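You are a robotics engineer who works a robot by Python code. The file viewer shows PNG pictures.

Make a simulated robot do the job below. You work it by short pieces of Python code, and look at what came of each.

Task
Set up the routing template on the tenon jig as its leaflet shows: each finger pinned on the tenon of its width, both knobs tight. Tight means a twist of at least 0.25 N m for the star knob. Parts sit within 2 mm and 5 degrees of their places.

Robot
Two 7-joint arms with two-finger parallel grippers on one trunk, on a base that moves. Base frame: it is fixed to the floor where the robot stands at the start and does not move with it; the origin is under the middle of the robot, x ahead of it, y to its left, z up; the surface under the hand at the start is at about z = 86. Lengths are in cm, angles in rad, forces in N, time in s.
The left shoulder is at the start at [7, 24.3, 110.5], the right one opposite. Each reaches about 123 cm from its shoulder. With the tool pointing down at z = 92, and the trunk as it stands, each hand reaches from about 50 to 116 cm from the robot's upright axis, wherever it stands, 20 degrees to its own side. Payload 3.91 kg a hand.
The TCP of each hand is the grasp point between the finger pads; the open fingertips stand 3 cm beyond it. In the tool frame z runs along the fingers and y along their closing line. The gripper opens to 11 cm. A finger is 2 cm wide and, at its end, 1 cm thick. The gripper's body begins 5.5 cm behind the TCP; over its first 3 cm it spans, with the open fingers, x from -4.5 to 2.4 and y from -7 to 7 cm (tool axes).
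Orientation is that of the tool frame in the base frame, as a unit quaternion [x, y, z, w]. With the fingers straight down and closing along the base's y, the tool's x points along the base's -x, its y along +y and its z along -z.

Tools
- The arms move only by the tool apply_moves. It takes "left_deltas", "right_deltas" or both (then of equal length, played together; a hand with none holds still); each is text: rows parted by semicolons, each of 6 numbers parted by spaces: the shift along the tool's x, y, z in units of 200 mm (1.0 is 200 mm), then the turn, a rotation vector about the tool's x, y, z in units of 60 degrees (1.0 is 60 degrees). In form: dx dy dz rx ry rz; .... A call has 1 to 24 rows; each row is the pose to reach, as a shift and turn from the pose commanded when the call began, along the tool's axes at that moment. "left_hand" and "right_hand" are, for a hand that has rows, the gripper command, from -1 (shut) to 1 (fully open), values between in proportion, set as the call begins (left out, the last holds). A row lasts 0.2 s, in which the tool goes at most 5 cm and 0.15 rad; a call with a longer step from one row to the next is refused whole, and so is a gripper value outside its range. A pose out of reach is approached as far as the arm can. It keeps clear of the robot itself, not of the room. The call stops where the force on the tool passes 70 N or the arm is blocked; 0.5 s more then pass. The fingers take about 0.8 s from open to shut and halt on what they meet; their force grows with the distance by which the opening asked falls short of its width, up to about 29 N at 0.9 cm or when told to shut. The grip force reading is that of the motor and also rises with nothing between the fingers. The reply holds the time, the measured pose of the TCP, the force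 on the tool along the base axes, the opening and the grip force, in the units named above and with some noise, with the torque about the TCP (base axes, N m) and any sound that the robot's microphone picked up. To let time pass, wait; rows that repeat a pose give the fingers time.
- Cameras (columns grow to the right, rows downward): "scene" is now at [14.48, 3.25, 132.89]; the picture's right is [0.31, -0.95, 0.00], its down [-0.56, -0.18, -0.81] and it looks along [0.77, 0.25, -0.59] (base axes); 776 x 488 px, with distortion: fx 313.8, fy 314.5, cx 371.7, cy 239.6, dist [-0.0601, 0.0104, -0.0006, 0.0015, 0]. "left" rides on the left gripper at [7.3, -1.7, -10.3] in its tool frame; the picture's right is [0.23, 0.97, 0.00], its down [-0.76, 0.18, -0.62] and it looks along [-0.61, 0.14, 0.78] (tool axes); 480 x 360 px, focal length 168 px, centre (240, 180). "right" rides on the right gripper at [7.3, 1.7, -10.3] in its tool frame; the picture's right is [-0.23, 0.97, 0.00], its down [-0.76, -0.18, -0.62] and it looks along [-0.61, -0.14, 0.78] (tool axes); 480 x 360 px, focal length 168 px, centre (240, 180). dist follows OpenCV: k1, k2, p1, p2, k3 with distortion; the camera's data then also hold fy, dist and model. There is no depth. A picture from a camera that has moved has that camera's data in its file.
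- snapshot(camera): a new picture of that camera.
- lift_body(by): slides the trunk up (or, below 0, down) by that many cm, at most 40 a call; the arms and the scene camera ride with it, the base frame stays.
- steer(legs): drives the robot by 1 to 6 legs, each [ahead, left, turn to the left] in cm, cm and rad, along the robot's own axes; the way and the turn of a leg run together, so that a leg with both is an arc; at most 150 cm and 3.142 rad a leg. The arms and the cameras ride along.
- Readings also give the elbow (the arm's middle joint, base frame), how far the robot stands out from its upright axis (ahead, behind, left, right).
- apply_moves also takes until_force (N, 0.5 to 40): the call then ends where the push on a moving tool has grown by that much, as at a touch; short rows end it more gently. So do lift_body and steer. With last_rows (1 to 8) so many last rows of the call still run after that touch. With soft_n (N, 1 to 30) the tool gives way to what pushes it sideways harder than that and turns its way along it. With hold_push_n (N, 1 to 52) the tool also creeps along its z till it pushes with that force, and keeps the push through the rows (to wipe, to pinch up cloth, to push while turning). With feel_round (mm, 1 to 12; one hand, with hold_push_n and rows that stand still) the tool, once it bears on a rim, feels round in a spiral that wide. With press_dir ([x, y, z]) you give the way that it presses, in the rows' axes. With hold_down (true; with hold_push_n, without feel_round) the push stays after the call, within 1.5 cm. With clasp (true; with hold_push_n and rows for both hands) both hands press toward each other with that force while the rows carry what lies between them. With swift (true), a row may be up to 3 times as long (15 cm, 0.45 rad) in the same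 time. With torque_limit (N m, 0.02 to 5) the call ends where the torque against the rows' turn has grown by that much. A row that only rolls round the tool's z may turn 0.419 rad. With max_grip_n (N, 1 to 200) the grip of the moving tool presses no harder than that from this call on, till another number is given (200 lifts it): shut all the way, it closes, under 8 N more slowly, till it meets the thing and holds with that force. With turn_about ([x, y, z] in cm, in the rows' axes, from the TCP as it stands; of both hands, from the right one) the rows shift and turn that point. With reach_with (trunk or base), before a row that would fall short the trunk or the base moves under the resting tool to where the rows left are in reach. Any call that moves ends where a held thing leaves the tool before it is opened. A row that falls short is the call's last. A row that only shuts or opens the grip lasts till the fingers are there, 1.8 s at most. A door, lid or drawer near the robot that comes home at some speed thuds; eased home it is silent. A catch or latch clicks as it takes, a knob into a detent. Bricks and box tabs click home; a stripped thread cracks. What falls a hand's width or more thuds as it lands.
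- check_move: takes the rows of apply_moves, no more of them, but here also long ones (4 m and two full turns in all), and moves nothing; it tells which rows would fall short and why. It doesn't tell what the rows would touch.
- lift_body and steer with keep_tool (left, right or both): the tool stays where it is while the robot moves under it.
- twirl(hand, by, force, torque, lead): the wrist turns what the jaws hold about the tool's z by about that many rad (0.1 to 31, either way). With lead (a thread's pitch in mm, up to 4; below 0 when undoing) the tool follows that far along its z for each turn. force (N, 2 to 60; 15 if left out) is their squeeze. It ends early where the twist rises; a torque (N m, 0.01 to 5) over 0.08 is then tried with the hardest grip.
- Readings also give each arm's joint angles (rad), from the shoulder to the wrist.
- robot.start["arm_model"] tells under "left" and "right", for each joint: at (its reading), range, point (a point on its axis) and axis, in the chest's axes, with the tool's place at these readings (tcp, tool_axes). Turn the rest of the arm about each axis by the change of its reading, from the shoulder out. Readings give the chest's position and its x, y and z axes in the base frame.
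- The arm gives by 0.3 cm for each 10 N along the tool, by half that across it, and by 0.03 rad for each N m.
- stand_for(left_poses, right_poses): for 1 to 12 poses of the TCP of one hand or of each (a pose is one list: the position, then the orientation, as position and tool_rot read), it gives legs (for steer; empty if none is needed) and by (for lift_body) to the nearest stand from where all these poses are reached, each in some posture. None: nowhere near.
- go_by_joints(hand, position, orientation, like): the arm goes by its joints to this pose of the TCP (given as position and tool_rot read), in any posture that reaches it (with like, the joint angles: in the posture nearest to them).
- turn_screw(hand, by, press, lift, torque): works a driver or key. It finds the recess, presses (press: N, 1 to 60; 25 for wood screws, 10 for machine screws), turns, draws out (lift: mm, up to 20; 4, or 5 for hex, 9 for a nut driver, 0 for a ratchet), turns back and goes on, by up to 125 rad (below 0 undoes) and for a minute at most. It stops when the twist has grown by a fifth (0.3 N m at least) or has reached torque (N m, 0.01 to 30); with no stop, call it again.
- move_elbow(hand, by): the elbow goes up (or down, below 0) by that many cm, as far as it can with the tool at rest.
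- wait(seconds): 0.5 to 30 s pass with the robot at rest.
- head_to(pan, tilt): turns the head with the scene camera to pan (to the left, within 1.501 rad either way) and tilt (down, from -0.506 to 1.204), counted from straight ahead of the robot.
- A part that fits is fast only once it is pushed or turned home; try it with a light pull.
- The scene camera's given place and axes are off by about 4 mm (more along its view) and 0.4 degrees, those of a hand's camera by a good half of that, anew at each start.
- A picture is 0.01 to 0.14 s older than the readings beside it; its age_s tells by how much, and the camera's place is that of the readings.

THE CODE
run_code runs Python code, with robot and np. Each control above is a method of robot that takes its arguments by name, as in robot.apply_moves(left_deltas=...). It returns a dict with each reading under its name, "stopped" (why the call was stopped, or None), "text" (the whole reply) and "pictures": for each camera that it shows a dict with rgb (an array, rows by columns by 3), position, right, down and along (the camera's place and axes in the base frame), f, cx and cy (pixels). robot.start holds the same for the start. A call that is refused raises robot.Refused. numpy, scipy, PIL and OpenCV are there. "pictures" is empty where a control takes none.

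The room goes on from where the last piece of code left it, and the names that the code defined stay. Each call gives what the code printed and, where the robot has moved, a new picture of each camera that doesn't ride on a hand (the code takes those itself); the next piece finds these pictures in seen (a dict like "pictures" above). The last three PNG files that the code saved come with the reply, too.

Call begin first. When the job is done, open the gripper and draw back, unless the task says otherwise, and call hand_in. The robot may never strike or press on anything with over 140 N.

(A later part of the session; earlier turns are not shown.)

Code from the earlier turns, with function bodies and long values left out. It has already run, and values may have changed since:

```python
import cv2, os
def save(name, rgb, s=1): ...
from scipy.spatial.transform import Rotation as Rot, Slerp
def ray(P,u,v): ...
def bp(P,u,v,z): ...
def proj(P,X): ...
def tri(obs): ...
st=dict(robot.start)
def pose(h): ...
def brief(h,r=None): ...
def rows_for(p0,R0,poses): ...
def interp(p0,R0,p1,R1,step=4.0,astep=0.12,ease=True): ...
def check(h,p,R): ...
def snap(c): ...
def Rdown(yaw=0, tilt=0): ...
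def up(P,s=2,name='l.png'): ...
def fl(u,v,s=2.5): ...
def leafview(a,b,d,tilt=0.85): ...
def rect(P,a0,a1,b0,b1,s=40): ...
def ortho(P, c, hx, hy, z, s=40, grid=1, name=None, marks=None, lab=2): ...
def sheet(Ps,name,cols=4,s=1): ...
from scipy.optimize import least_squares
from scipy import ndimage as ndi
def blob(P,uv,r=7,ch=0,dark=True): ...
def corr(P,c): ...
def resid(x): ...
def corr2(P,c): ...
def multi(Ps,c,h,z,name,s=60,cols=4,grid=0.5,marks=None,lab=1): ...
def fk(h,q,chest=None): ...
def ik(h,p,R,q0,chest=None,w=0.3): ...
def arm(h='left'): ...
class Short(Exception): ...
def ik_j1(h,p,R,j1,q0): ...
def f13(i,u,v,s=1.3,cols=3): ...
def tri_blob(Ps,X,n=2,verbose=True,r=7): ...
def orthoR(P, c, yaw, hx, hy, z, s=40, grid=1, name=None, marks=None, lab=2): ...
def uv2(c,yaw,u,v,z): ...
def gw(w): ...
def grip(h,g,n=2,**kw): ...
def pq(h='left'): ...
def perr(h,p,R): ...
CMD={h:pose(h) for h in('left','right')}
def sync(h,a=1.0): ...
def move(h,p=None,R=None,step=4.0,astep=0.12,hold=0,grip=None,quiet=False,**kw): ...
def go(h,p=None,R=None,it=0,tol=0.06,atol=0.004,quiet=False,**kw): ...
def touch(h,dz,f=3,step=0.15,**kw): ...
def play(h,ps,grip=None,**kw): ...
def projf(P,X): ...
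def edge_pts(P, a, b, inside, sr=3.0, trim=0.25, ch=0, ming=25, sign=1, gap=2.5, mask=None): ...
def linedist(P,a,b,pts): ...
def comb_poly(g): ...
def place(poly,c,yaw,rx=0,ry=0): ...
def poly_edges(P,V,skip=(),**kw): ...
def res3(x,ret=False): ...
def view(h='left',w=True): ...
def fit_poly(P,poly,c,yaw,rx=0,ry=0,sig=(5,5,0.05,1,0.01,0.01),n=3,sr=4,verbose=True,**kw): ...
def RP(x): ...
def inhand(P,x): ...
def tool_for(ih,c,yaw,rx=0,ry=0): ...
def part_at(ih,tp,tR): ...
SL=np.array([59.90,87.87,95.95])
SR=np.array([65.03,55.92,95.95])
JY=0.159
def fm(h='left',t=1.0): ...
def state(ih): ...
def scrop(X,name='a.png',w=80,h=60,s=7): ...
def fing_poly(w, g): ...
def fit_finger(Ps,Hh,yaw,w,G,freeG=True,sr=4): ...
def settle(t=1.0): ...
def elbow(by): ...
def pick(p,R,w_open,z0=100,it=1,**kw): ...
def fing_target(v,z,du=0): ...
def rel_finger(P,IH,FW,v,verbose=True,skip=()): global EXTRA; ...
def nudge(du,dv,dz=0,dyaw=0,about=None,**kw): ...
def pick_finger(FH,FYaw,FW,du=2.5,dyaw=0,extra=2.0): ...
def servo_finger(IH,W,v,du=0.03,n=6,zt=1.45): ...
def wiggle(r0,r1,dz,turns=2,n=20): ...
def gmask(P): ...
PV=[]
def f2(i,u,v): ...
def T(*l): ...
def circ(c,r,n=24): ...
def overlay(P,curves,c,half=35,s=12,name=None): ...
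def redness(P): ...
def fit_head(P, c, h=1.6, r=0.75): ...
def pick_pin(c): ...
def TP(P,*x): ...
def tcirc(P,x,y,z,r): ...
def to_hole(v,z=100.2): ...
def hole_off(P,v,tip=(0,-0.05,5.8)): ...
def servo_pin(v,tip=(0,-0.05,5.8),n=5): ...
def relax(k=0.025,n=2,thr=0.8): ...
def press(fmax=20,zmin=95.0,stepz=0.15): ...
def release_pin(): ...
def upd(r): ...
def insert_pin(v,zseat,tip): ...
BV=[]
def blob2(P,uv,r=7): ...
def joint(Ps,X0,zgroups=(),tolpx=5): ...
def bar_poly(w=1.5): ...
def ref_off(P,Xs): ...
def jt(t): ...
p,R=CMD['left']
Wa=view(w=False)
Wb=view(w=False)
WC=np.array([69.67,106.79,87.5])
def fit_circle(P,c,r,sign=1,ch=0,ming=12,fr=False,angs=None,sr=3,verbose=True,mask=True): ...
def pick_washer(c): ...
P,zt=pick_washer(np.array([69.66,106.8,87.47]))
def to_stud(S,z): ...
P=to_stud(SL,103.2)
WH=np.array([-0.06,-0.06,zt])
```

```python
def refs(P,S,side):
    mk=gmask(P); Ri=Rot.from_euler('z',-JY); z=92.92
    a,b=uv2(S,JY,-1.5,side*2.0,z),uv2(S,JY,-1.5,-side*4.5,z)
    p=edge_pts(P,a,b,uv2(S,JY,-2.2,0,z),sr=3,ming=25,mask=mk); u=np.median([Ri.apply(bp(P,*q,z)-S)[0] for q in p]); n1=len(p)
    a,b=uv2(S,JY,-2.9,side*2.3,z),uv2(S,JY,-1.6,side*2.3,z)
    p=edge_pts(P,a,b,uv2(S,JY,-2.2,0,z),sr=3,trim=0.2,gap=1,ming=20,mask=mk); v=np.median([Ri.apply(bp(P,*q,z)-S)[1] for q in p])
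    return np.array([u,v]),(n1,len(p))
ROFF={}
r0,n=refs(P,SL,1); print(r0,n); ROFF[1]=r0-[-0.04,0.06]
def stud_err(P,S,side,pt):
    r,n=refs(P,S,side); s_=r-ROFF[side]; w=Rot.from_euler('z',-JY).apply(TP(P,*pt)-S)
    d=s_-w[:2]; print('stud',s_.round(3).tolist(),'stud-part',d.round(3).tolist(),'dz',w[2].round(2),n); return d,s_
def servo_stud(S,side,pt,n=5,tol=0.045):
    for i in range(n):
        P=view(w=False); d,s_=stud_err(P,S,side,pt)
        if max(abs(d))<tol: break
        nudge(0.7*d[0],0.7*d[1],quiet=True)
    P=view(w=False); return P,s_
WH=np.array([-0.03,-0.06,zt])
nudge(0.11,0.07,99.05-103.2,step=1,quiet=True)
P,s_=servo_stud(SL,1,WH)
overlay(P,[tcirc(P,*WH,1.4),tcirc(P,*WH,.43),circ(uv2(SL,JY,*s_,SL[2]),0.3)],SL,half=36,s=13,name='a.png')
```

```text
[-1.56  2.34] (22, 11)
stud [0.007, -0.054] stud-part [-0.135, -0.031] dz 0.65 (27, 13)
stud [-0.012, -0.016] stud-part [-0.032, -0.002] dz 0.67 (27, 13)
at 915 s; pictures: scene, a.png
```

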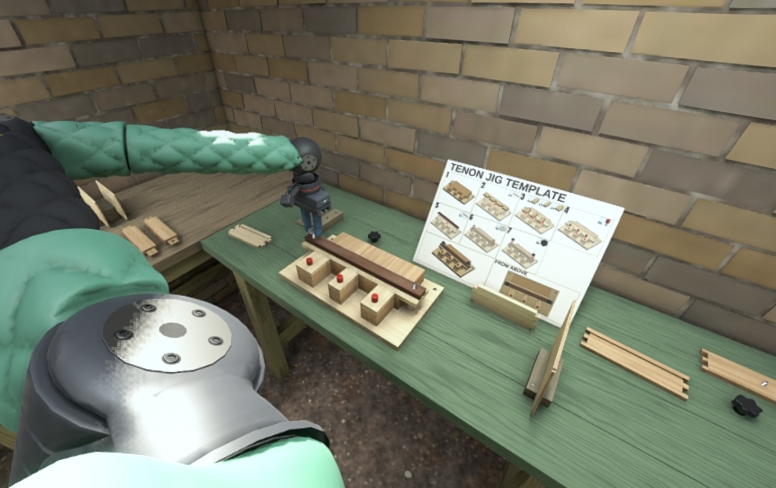

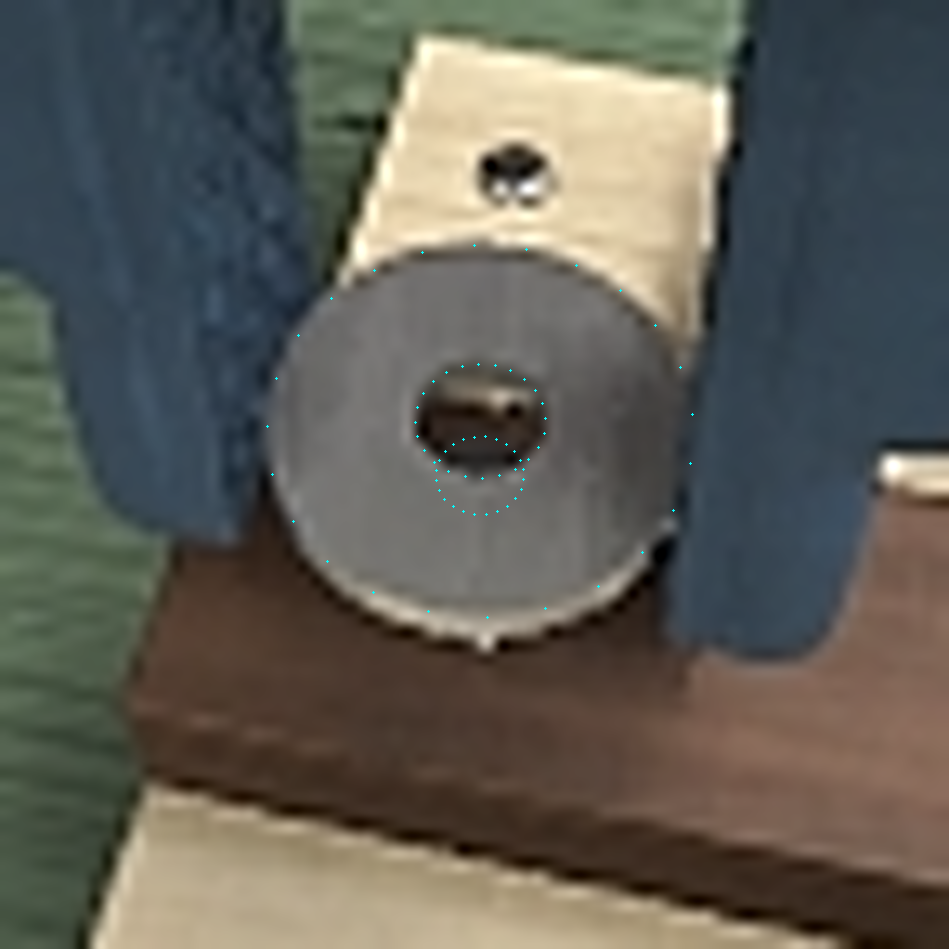

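```python
r=touch('left',0.9,f=2.5,step=0.1); P=view(); print(fm())
a=overlay(P,[tcirc(P,*WH,1.4)],SL,half=30,s=12)
if pose('left')[0][2]<98.4:
    r=touch('left',1.0,f=3,step=0.1); P=view(); print(fm())
save('a.png',np.hstack([a,overlay(P,[tcirc(P,*WH,1.4)],SL,half=30,s=12)]))
```

```text
left p [59.89 88.14 98.21] z [-0.0, 0.002, -1.0] y [-0.156, 0.988, 0.002] F [-0.4, 0.6, 0.2] T [-0.01, -0.01, 0.01] w 2.7 gf 13.3 stop None
(array([ 0.1 , -0.02, -0.15]), array([ 0.01, -0.02, -0.01]))
left p [59.91 88.09 97.64] z [0.002, 0.002, -1.0] y [-0.156, 0.988, 0.002] F [0.6, 0.2, 0.4] T [-0.03, -0.01, 0.0] w 2.7 gf 13.3 stop stopped in row 8 (left hand): the force on the tool changed by as much as was asked; the commanded pose now lies on the row's line, as far along as the tool got
(array([ 0.57, -0.53,  0.85]), array([0.01, 0.02, 0.02]))
at 924 s; pictures: scene, a.png
```

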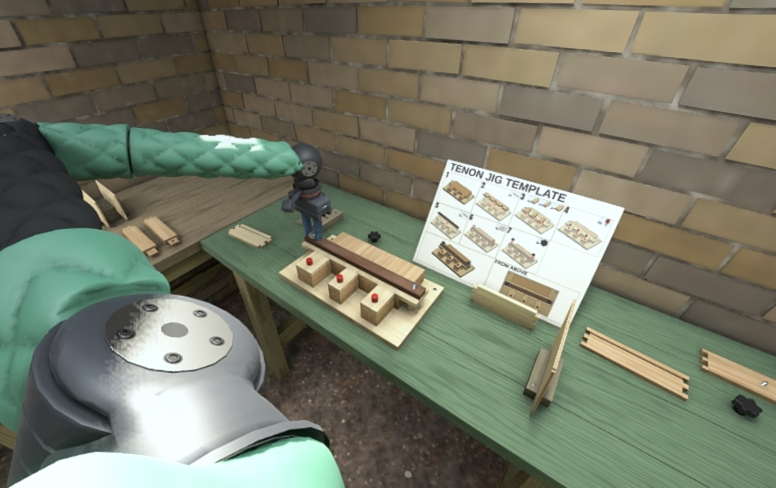

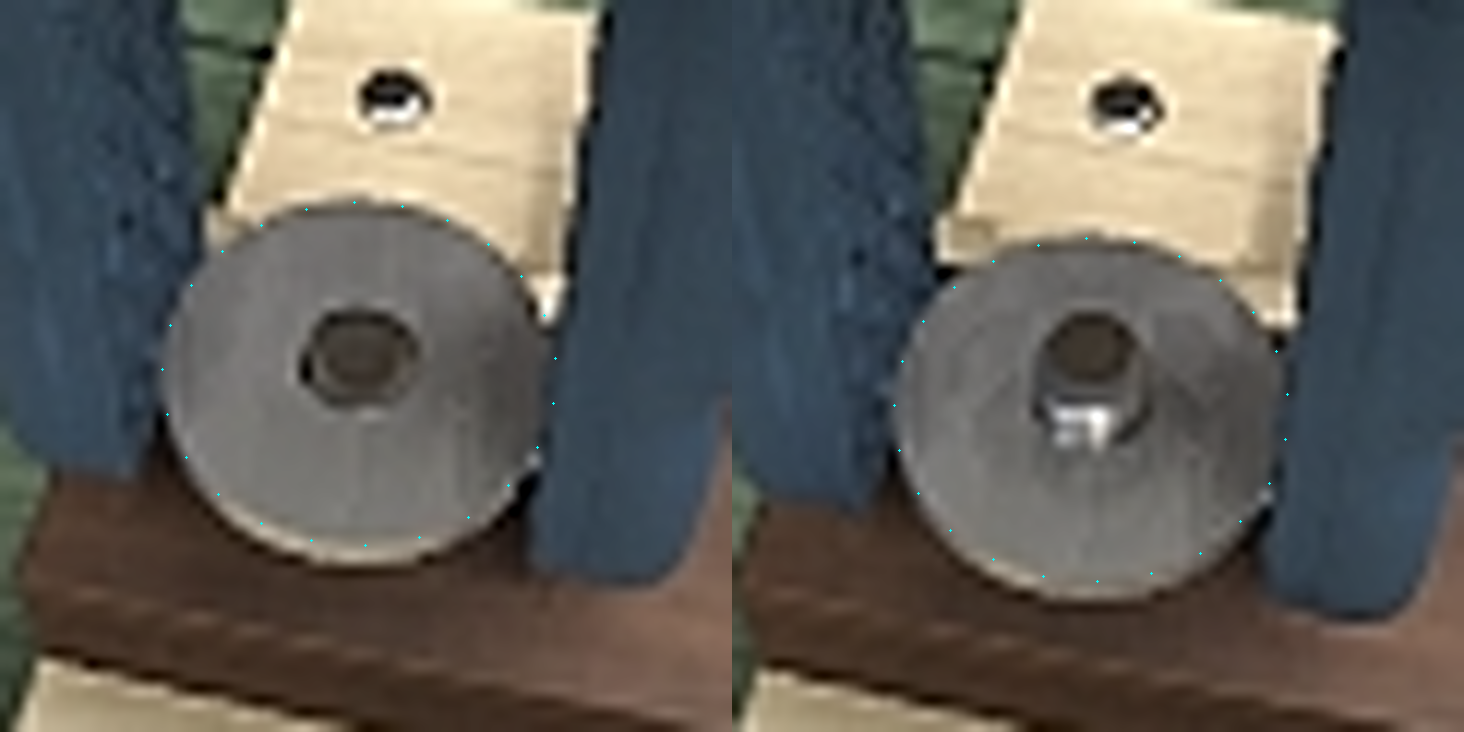

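```python
p,R=CMD['left']; move('left',p+[0,0,0.08],R,quiet=True)
grip('left',gw(4.4),4); go('left',p+[0,0,5],R,step=1,quiet=True); Pw=view(w=False)
overlay(Pw,[circ([SL[0],SL[1],94.72],1.4),circ(SL,0.3)],SL,half=30,s=14,name='b.png')
go('left',[66,100,103],R,quiet=True)
P,zt=pick_washer(np.array([75.54,107.72,87.47])); print(zt)
P=to_stud(SR,103.2); WH=np.array([-0.03,-0.06,zt])
a=overlay(P,[tcirc(P,*WH,1.4),tcirc(P,*WH,.43),circ(SR,0.3)],SR+[0,0,1],half=36,s=11)
b=np.array(orthoR(P,SR,JY,3.65,3.65,95.95,110,grid=0.5,lab=1)); n=min(len(a),len(b)); save('a.png',np.hstack([a[:n],b[:n]]))
print(Rot.from_euler('z',-JY).apply(TP(P,*WH)-SR),refs(P,SR,-1))
```

```text
left p [59.92 88.08 97.83] z [-0.002, -0.0, -1.0] y [-0.161, 0.987, 0.0] F [-0.4, 0.5, -0.1] T [-0.01, -0.02, -0.01] w 4.4 gf 0.1 stop None
at [ 75.56 107.68  92.31] err [ 0.02 -0.04 -0.19] [-2. -0.  3.] F [0.14, -0.21, 0.13] w 4.4
circle [75.646, 107.755, 1.402] 49 med 0.006
left p [ 75.39 107.86  89.79] z [0.0, 0.0, -1.0] y [-0.161, 0.987, 0.0] F [-1.0, 0.7, 0.6] T [0.01, 0.01, 0.01] w 2.74 gf 14.0 stop None
(array([0.06, 0.25, 0.43]), array([0.  , 0.  , 0.04]))
left p [ 75.63 107.88  92.34] z [0.004, 0.0, -1.0] y [-0.161, 0.987, -0.0] F [-0.6, 0.4, -0.6] T [-0.02, -0.02, 0.02] w 2.74 gf 14.3 stop None
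2.324553093944999
at [ 64.99  55.89 103.04] err [ 0.   -0.09 -0.16] [ 2. -2.  3.] F [0.2, 0.2, 0.22] w 2.74
numpy/_core/fromnumeric.py:3860: RuntimeWarning: Mean of empty slice.
  return _methods._mean(a, axis=axis, dtype=dtype,
numpy/_core/_methods.py:144: RuntimeWarning: invalid value encountered in scalar divide
  ret = ret.dtype.type(ret / rcount)
[-0.01 -0.17  4.92] (array([-1.5,  nan]), (21, 0))
at 958 s; pictures: scene, b.png, c.png, a.png
```

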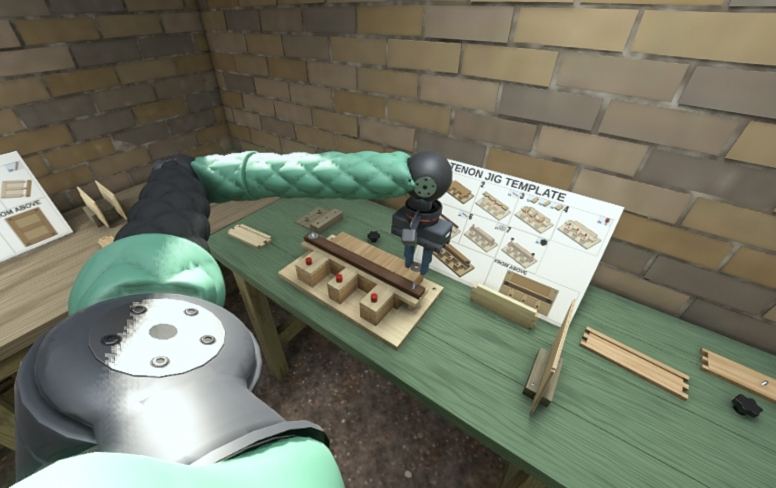

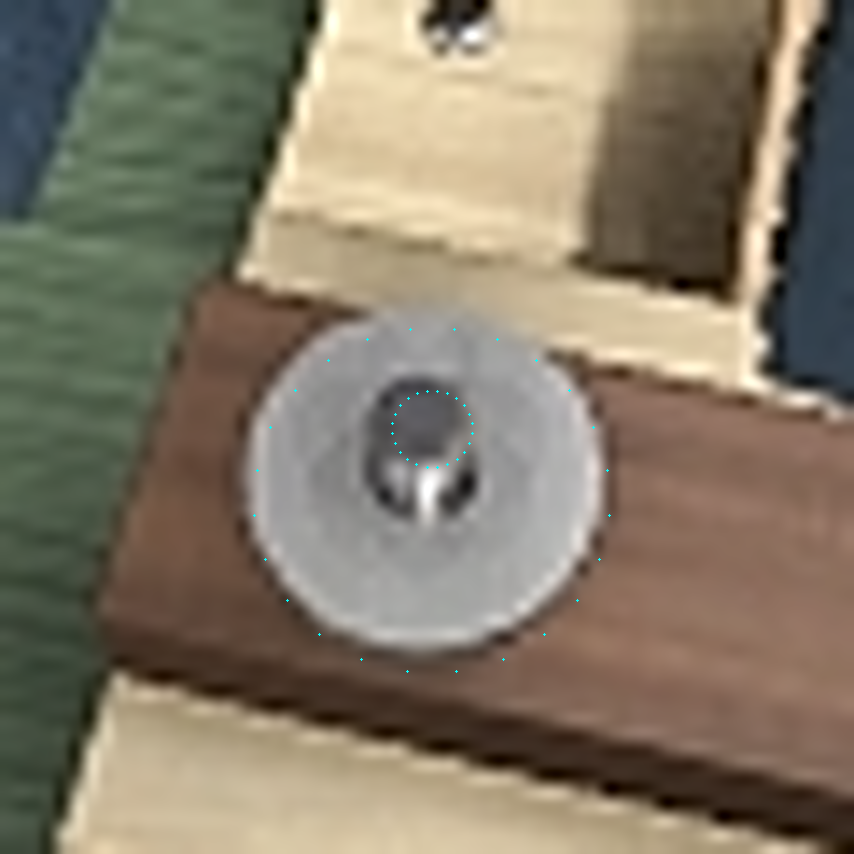

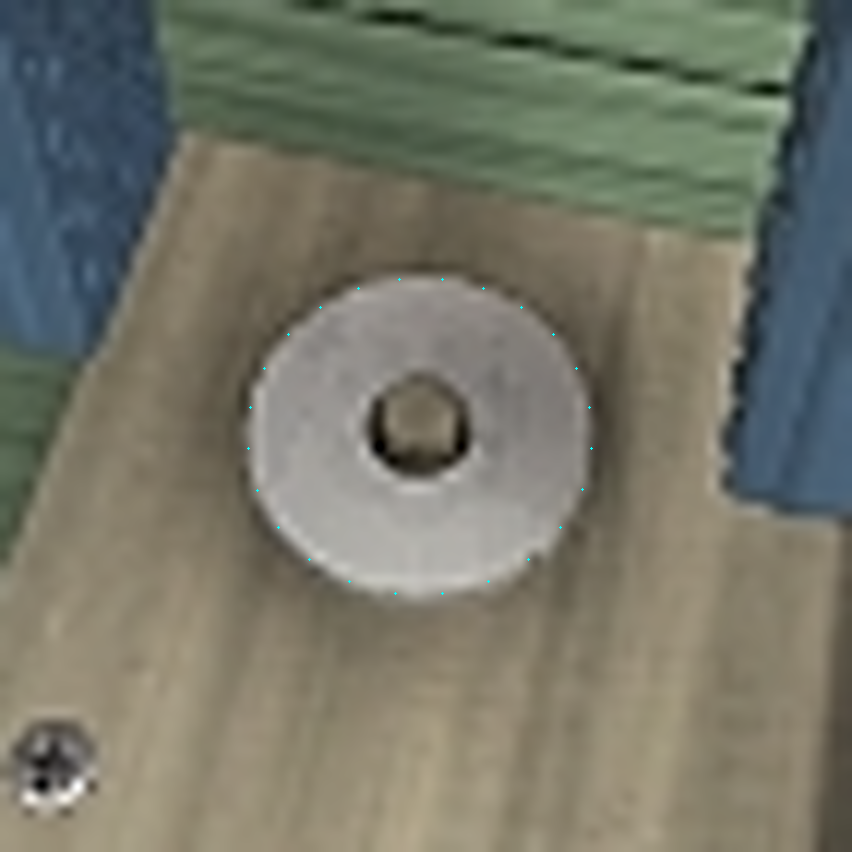

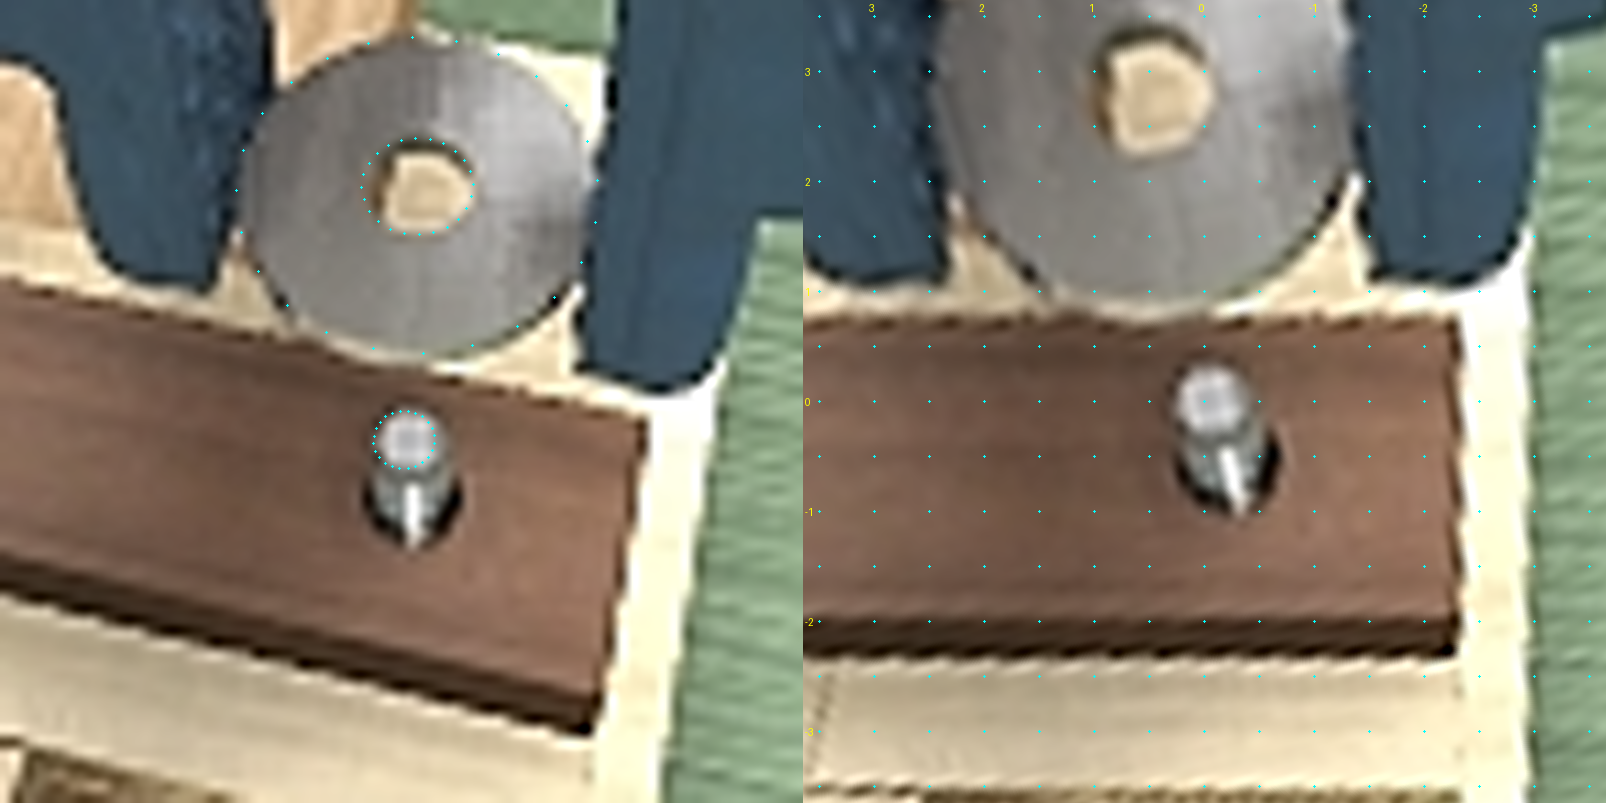

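```python
def refs(P,S,side):
    mk=gmask(P); Ri=Rot.from_euler('z',-JY); z=92.92
    a,b=uv2(S,JY,-1.5,side*2.0,z),uv2(S,JY,-1.5,-side*4.5,z)
    p=edge_pts(P,a,b,uv2(S,JY,-2.2,0,z),sr=3,ming=25,mask=mk); u=np.median([Ri.apply(bp(P,*q,z)-S)[0] for q in p]); n1=len(p)
    if side==1:
        a,b=uv2(S,JY,-2.9,side*2.3,z),uv2(S,JY,-1.6,side*2.3,z)
        p=edge_pts(P,a,b,uv2(S,JY,-2.2,0,z),sr=3,trim=0.2,gap=1,ming=20,mask=mk)
    else:
        z=87.2; a,b=uv2(S,JY,-5,-3.45,z),uv2(S,JY,1.0,-3.45,z)
        p=edge_pts(P,a,b,uv2(S,JY,-2.2,0,z),sr=3,trim=0.2,gap=1.5,ming=20,mask=mk)
    v=np.median([Ri.apply(bp(P,*q,z)-S)[1] for q in p])
    return np.array([u,v]),(n1,len(p))
r0,n=refs(P,SR,-1); print(r0,n); ROFF[-1]=r0-[0.0,-0.08]
nudge(0.0,0.09,99.05-103.2,step=1,quiet=True)
P,s_=servo_stud(SR,-1,WH)
a=overlay(P,[tcirc(P,*WH,1.4),tcirc(P,*WH,.43),circ(uv2(SR,JY,*s_,SR[2]),0.3)],SR,half=30,s=12)
r=touch('left',1.0,f=2.5,step=0.1); P=view(); print(fm())
save('a.png',np.hstack([a,overlay(P,[tcirc(P,*WH,1.4)],SR,half=30,s=12)]))
```

```text
[-1.5  -3.42] (21, 31)
stud [-0.107, -0.02] stud-part [-0.059, -0.125] dz 0.58 (26, 36)
stud [0.03, 0.057] stud-part [-0.032, 0.02] dz 0.69 (26, 36)
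left p [65.12 56.07 98.01] z [0.002, 0.002, -1.0] y [-0.161, 0.987, 0.002] F [-0.7, 0.2, -0.1] T [-0.01, 0.02, 0.04] w 2.74 gf 14.2 stop stopped in row 10 (left hand): the force on the tool changed by as much as was asked; the commanded pose now lies on the row's line, as far along as the tool got
(array([-0.94,  0.2 , -0.21]), array([ 0.02,  0.02, -0.01]))
at 967 s; pictures: scene, a.png
```

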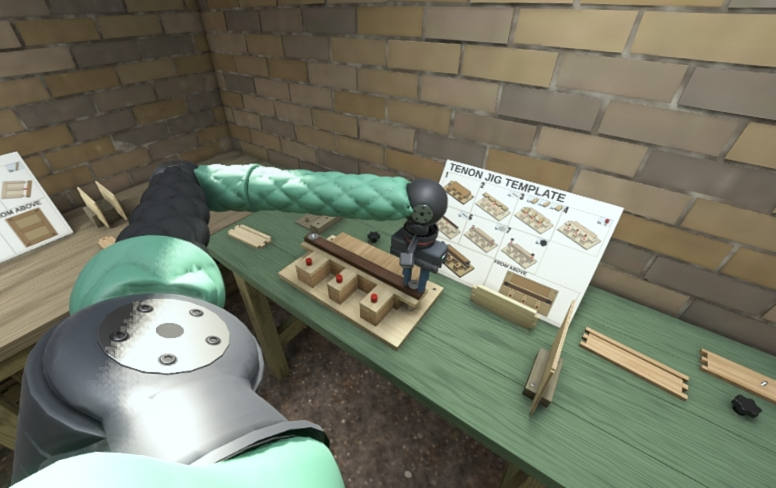

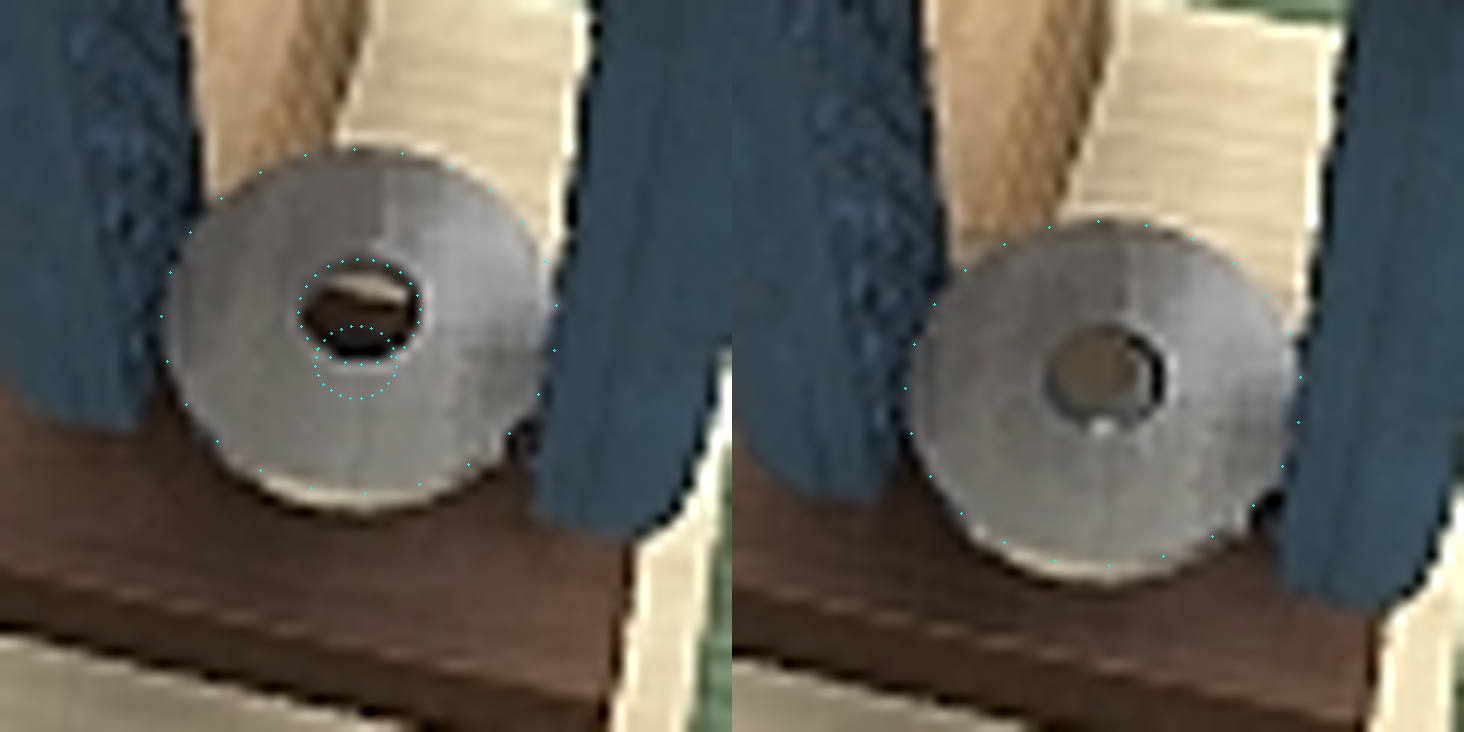

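```python
nudge(-0.05,0,0,quiet=True); r=touch('left',0.7,f=3,step=0.1)
p,R=CMD['left']; move('left',p+[0,0,0.1],R,quiet=True)
grip('left',gw(4.4),4,max_grip_n=200); go('left',p+[0,0,6],R,step=1,quiet=True); Pw=view(w=False)
overlay(Pw,[circ([SR[0],SR[1],94.75],1.4),circ(SR,0.3)],SR,half=30,s=14,name='b.png')
go('left',[68,80,106],R,quiet=True,grip=gw(8))
KV=[]
for p,y,t in (([80,86,97],JY,0),([80,88,96],JY-1.3,0.0),([80,91,93],JY-1.57,0.6)):
    go('left',[p[0],p[1],100],Rdown(y,t),quiet=True); go('left',p,Rdown(y,t),step=1.5,until_force=8); KV.append(view(w=False))
K0,e=tri([(BV[0],*f2(0,686,626)),(BV[2],*f2(2,522,1366)),(PV[0],*f2(0,880,533))]); print(K0,e)
save('a.png',np.hstack([overlay(P,[circ(K0,2.0)],K0-[0,0,1],half=40,s=7) for P in KV]))
```

```text
left p [65.   56.08 97.66] z [0.002, 0.002, -1.0] y [-0.161, 0.987, 0.002] F [0.3, 0.1, 0.7] T [-0.02, 0.0, 0.04] w 2.74 gf 14.1 stop stopped in row 8 (left hand): the force on the tool changed by as much as was asked; the commanded pose now lies on the row's line, as far along as the tool got
left p [65.12 55.9  97.6 ] z [0.002, 0.002, -1.0] y [-0.161, 0.987, 0.002] F [0.1, -1.1, -0.5] T [-0.02, -0.02, -0.01] w 4.45 gf 0.1 stop None
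at [80.08 86.16 96.85] err [ 0.08  0.16 -0.15] [-0.  4.  1.] F [0.15, -0.18, 0.06] w 8.02
at [80.09 88.04 95.82] err [ 0.09  0.04 -0.18] [-3.  2. -2.] F [0.29, 0.03, -0.18] w 8.02
at [80.06 90.92 92.97] err [ 0.06 -0.08 -0.03] [ 3.  1. -0.] F [-0.03, 0.17, -0.14] w 8.02
[78.57 82.88 88.22] [array([ 0. , -0.6]), array([-0.1,  0.5]), array([0. , 0.3])]
at 997 s; pictures: scene, b.png, a.png
```

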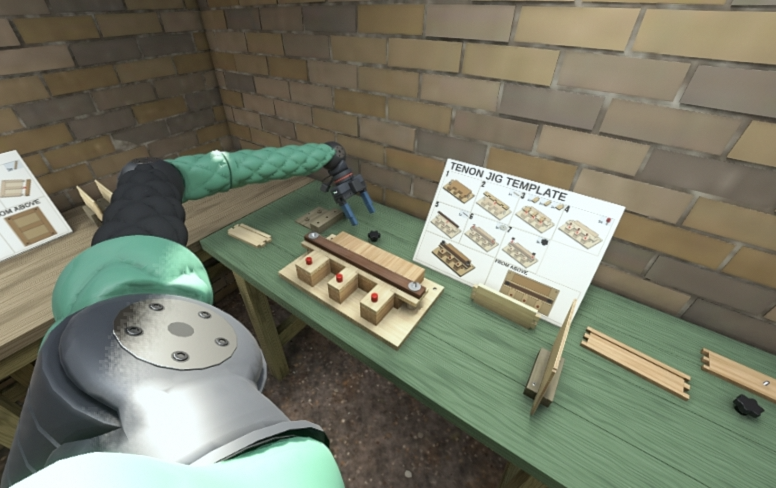

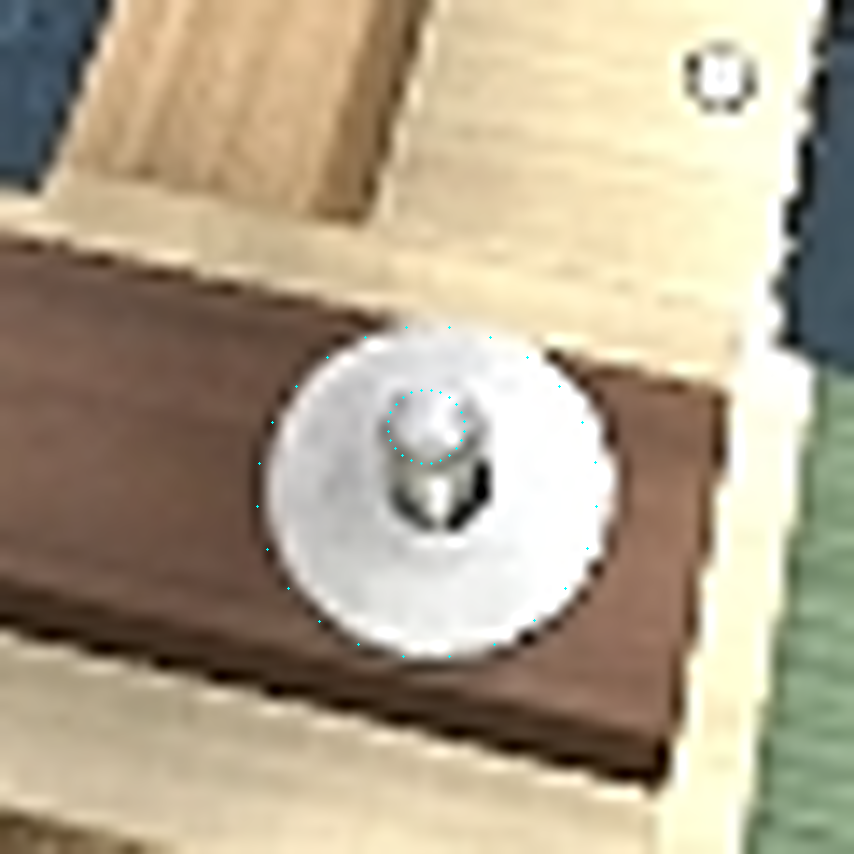

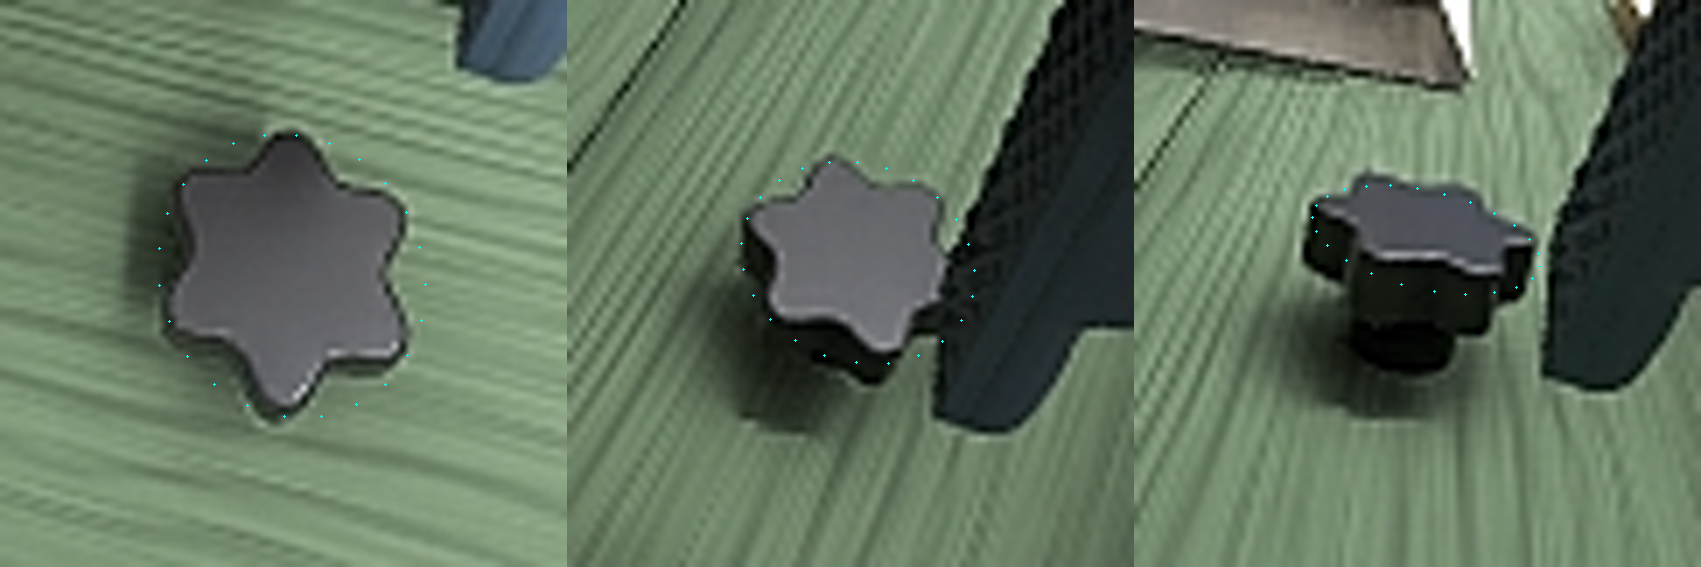

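```python
def star(c,yaw,R=2.0,a=0.26,n=72):
    t=np.arange(n)/n*2*np.pi; r=R-a+a*np.cos(6*(t-yaw)); return np.c_[c[0]+r*np.cos(t),c[1]+r*np.sin(t),np.full(n,c[2])]
KC=np.array([78.57,82.88,88.35])
multi([KV[0],KV[1],KV[2],BV[2]],KC,2.6,88.35,'a.png',s=90,cols=4)
go('left',[79,87,100],Rdown(JY-0.8),quiet=True)
```

```text
at 1000 s; pictures: scene, a.png
```

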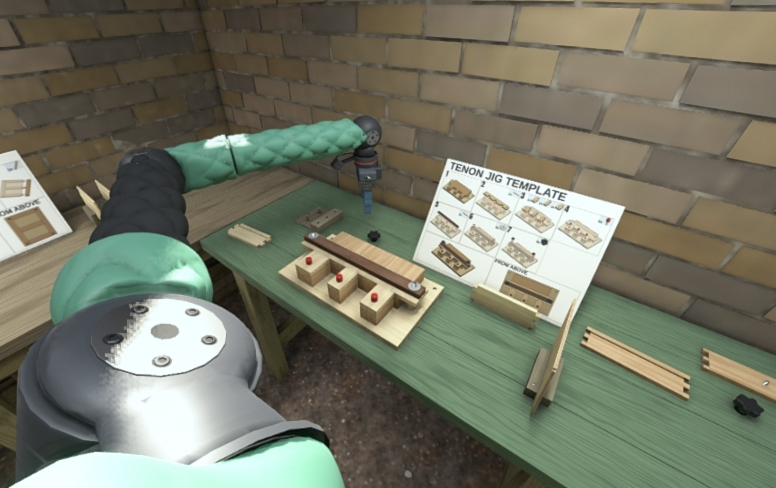

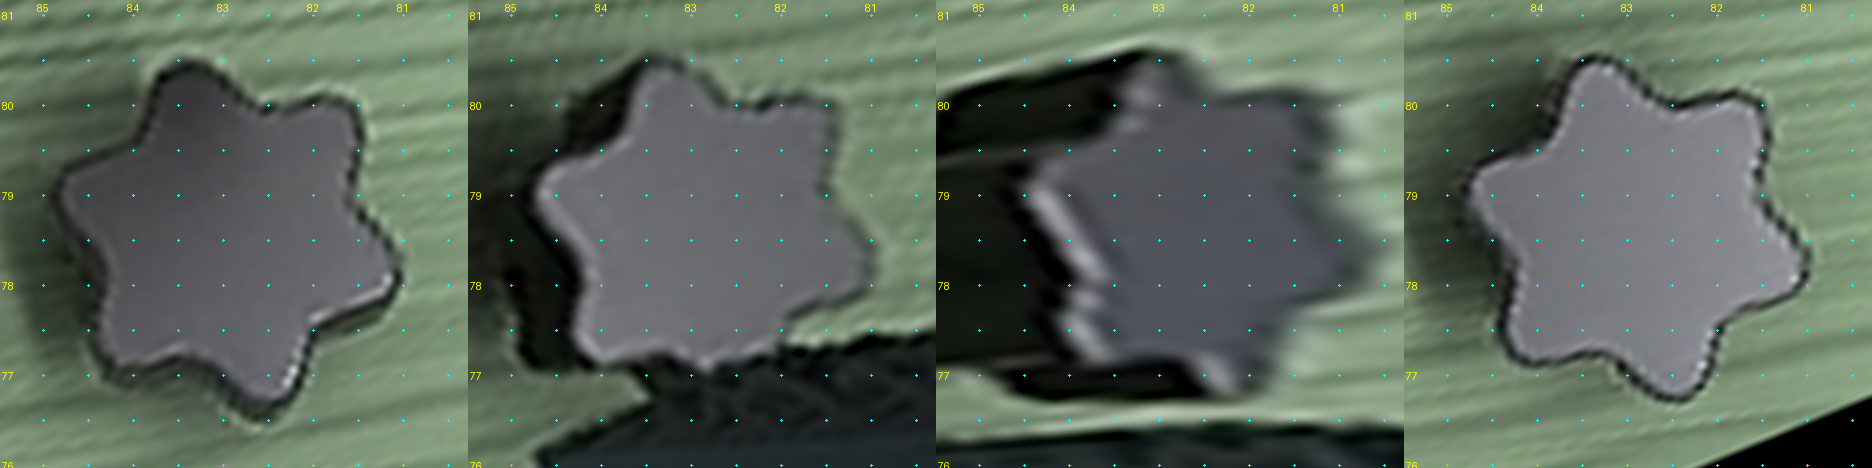

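```python
from scipy.optimize import minimize
def star(c,yaw,R=1.98,r0=1.43,n=72):
    t=np.arange(n)/n*2*np.pi; w=(0.5+0.5*np.cos(6*(t-yaw)))**1.25; r=r0+(R-r0)*w
    return np.c_[c[0]+r*np.cos(t),c[1]+r*np.sin(t),np.full(n,c[2])]
def fit_star(P,c,yaw,half=34,th=1.1,verbose=True):
    u,v=np.round(proj(P,c)[0]).astype(int); im=P['rgb'][v-half:v+half+1,u-half:u+half+1].astype(float)
    K=4; im=cv2.resize(im,None,fx=K,fy=K,interpolation=cv2.INTER_LINEAR)
    gr=(im[...,1]-(im[...,0]+im[...,2])/2); blue=ndi.binary_dilation((im[...,2]-im[...,0])>0.22*im[...,2]+6,iterations=5)
    obs=np.clip(1-gr/(0.16*im[...,1]+3),0,1)
    def render(x):
        m=np.zeros(obs.shape,np.uint8)
        for dz in np.linspace(0.08,th,6):
            U=(proj(P,star([x[0],x[1],c[2]-dz],x[2]))-[u-half,v-half]+.5)*K-.5
            cv2.fillPoly(m,[np.round(U*16).astype(np.int32)],255,cv2.LINE_8,4)
        return cv2.GaussianBlur(m.astype(float)/255,(0,0),2.0)
    f=lambda x:(((render(x)-obs)**2)*~blue).sum()
    x0=np.array([c[0],c[1],yaw]); s=minimize(f,x0,method='Nelder-Mead',options=dict(initial_simplex=np.vstack([x0,x0+np.diag([.15,.15,.08])]),xatol=0.003,fatol=1))
    if verbose: print('star',s.x.round(3).tolist(),round(s.fun/K/K,1))
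    return np.r_[s.x[:2],c[2]],s.x[2]
def pick_knob(c,yaw):
    Rg=Rdown(yaw)
    go('left',[c[0],c[1],99],Rg,grip=gw(5.6),quiet=True)
    go('left',[c[0],c[1],93.0],Rg,step=1.5,it=1); P=view(w=False)
    c2,y2_=fit_star(P,c,yaw); a=overlay(P,[star(c2,y2_)],c2,half=34,s=10); save('a.png',a)
    assert np.linalg.norm(c2-c)<0.4 and abs(y2_-yaw)<0.15
    d=c2-P['tp']; p=CMD['left'][0]+[d[0],d[1],0]+uv2([0,0],yaw,0,0.07,0); p[2]=90.0; Rg=Rdown(y2_)
    move('left',[p[0],p[1],92.5],Rg,quiet=True)
    r=move('left',p,Rg,step=0.3,until_force=4,quiet=True); settle(0.5); assert pose('left')[0][2]<90.3
    grip('left',-1,6,max_grip_n=12); grip('left',-1,3,max_grip_n=200); Pg=view(); print(fm())
    c3,y3_=fit_star(Pg,c2,y2_); k0=Pg['tR'].inv().apply(c3-Pg['tp']); print('in hand',k0)
    r=move('left',p+[0,0,4],Rg,step=0.6); P=view(); print(fm())
    c4,y4=fit_star(P,TP(P,*k0),y3_); k1=P['tR'].inv().apply(c4-P['tp']); print('in hand',k1,'yaw',y4-y2_)
    save('a.png',np.hstack([a,overlay(P,[star(c4,y4)],c4,half=34,s=10)]))
    return k1
KH=pick_knob(np.array([78.58,82.9,88.52]),0.235)
```

```text
at [78.73 83.06 92.92] err [ 0.15  0.16 -0.08] [-4. -0. -0.] F [0.15, 0.2, -0.42] w 5.64
star [78.739, 82.91, 0.278] 65.9
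left p [78.7  83.02 89.94] z [-0.0, 0.002, -1.0] y [-0.277, 0.961, 0.002] F [0.1, 0.0, 1.9] T [0.0, 0.01, -0.01] w 3.53 gf 11.2 stop None
left p [78.71 82.98 89.94] z [-0.002, 0.002, -1.0] y [-0.277, 0.961, 0.002] F [0.0, 0.0, 1.2] T [0.0, 0.03, -0.01] w 3.49 gf 27.6 stop None
(array([-0.31,  0.59,  1.66]), array([ 0.  ,  0.03, -0.04]))
star [78.732, 82.957, 0.286] 97.4
in hand [ 0.04 -0.04  1.37]
left p [78.64 83.13 93.87] z [-0.002, 0.002, -1.0] y [-0.277, 0.961, 0.002] F [-0.8, 0.4, -0.7] T [0.0, 0.01, 0.02] w 3.49 gf 28.0 stop None
(array([-0.1 ,  0.07, -0.39]), array([0.01, 0.03, 0.  ]))
star [78.716, 83.056, 0.285] 79.0
in hand [ 0.06 -0.05  1.37] yaw 0.007678735504555612
at 1020 s; pictures: scene, a.png
```

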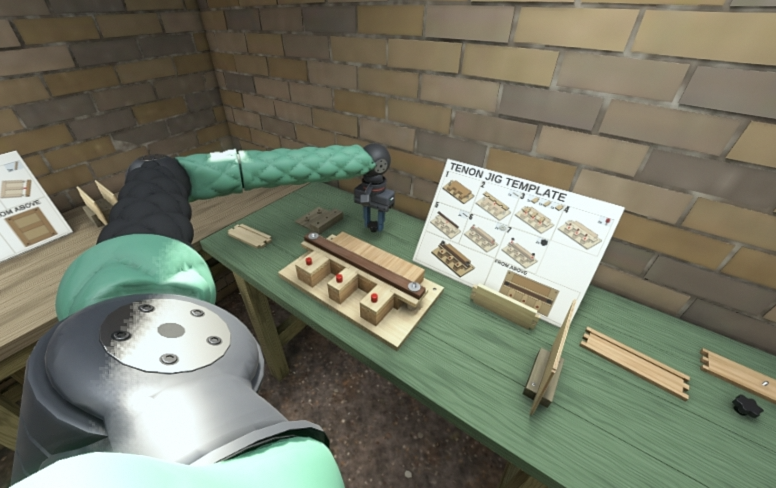

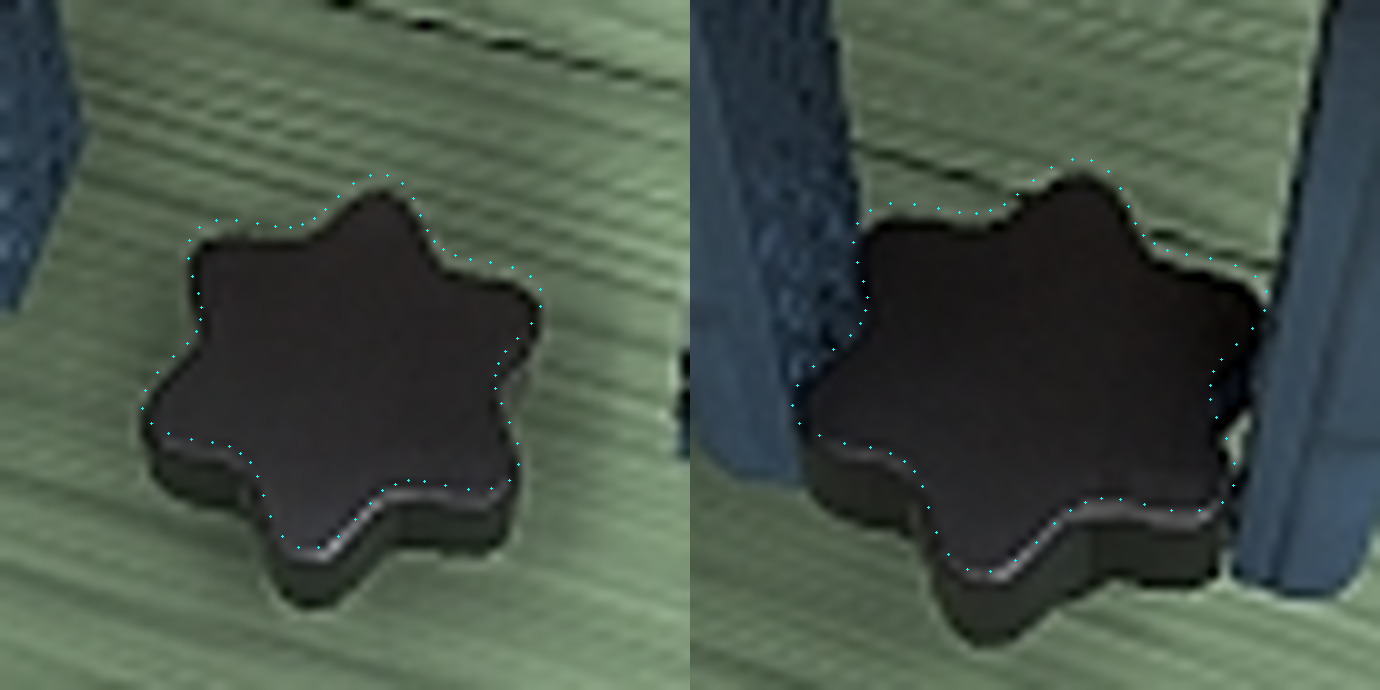

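```python
KH=np.array([0.10,-0.055,3.95])
P=to_stud(SL,104.5); print(stud_err(P,SL,1,KH))
a=overlay(P,[circ(SL,0.3),circ([SL[0],SL[1],94.75],1.4)],SL+[0,0,2],half=40,s=10)
nudge(0.1,0,100.4-104.5,step=1,quiet=True)
P,s_=servo_stud(SL,1,KH)
save('a.png',np.hstack([a,overlay(P,[circ(uv2(SL,JY,*s_,SL[2]),0.3),tcirc(P,*KH,0.95)],SL,half=40,s=10)])); arm()
```

```text
at [ 59.95  87.84 104.32] err [ 0.09 -0.09 -0.18] [ 4.  0. -3.] F [0.08, 0.05, -0.11] w 3.49
stud [0.051, 0.036] stud-part [0.121, 0.025] dz 4.46 (21, 11)
(array([0.12, 0.03]), array([0.05, 0.04]))
stud [-0.003, -0.082] stud-part [0.045, 0.072] dz 0.49 (25, 13)
stud [-0.003, -0.092] stud-part [0.045, 0.062] dz 0.49 (25, 13)
stud [0.067, -0.007] stud-part [-0.04, -0.017] dz 0.44 (25, 13)
[ 0.99  1.79 -1.18  2.04  1.59 -1.35  0.44] elbow [11.56, 97.56, 130.41] chest [11.32, 19.97, 124.5]
at 1034 s; pictures: scene, a.png
```

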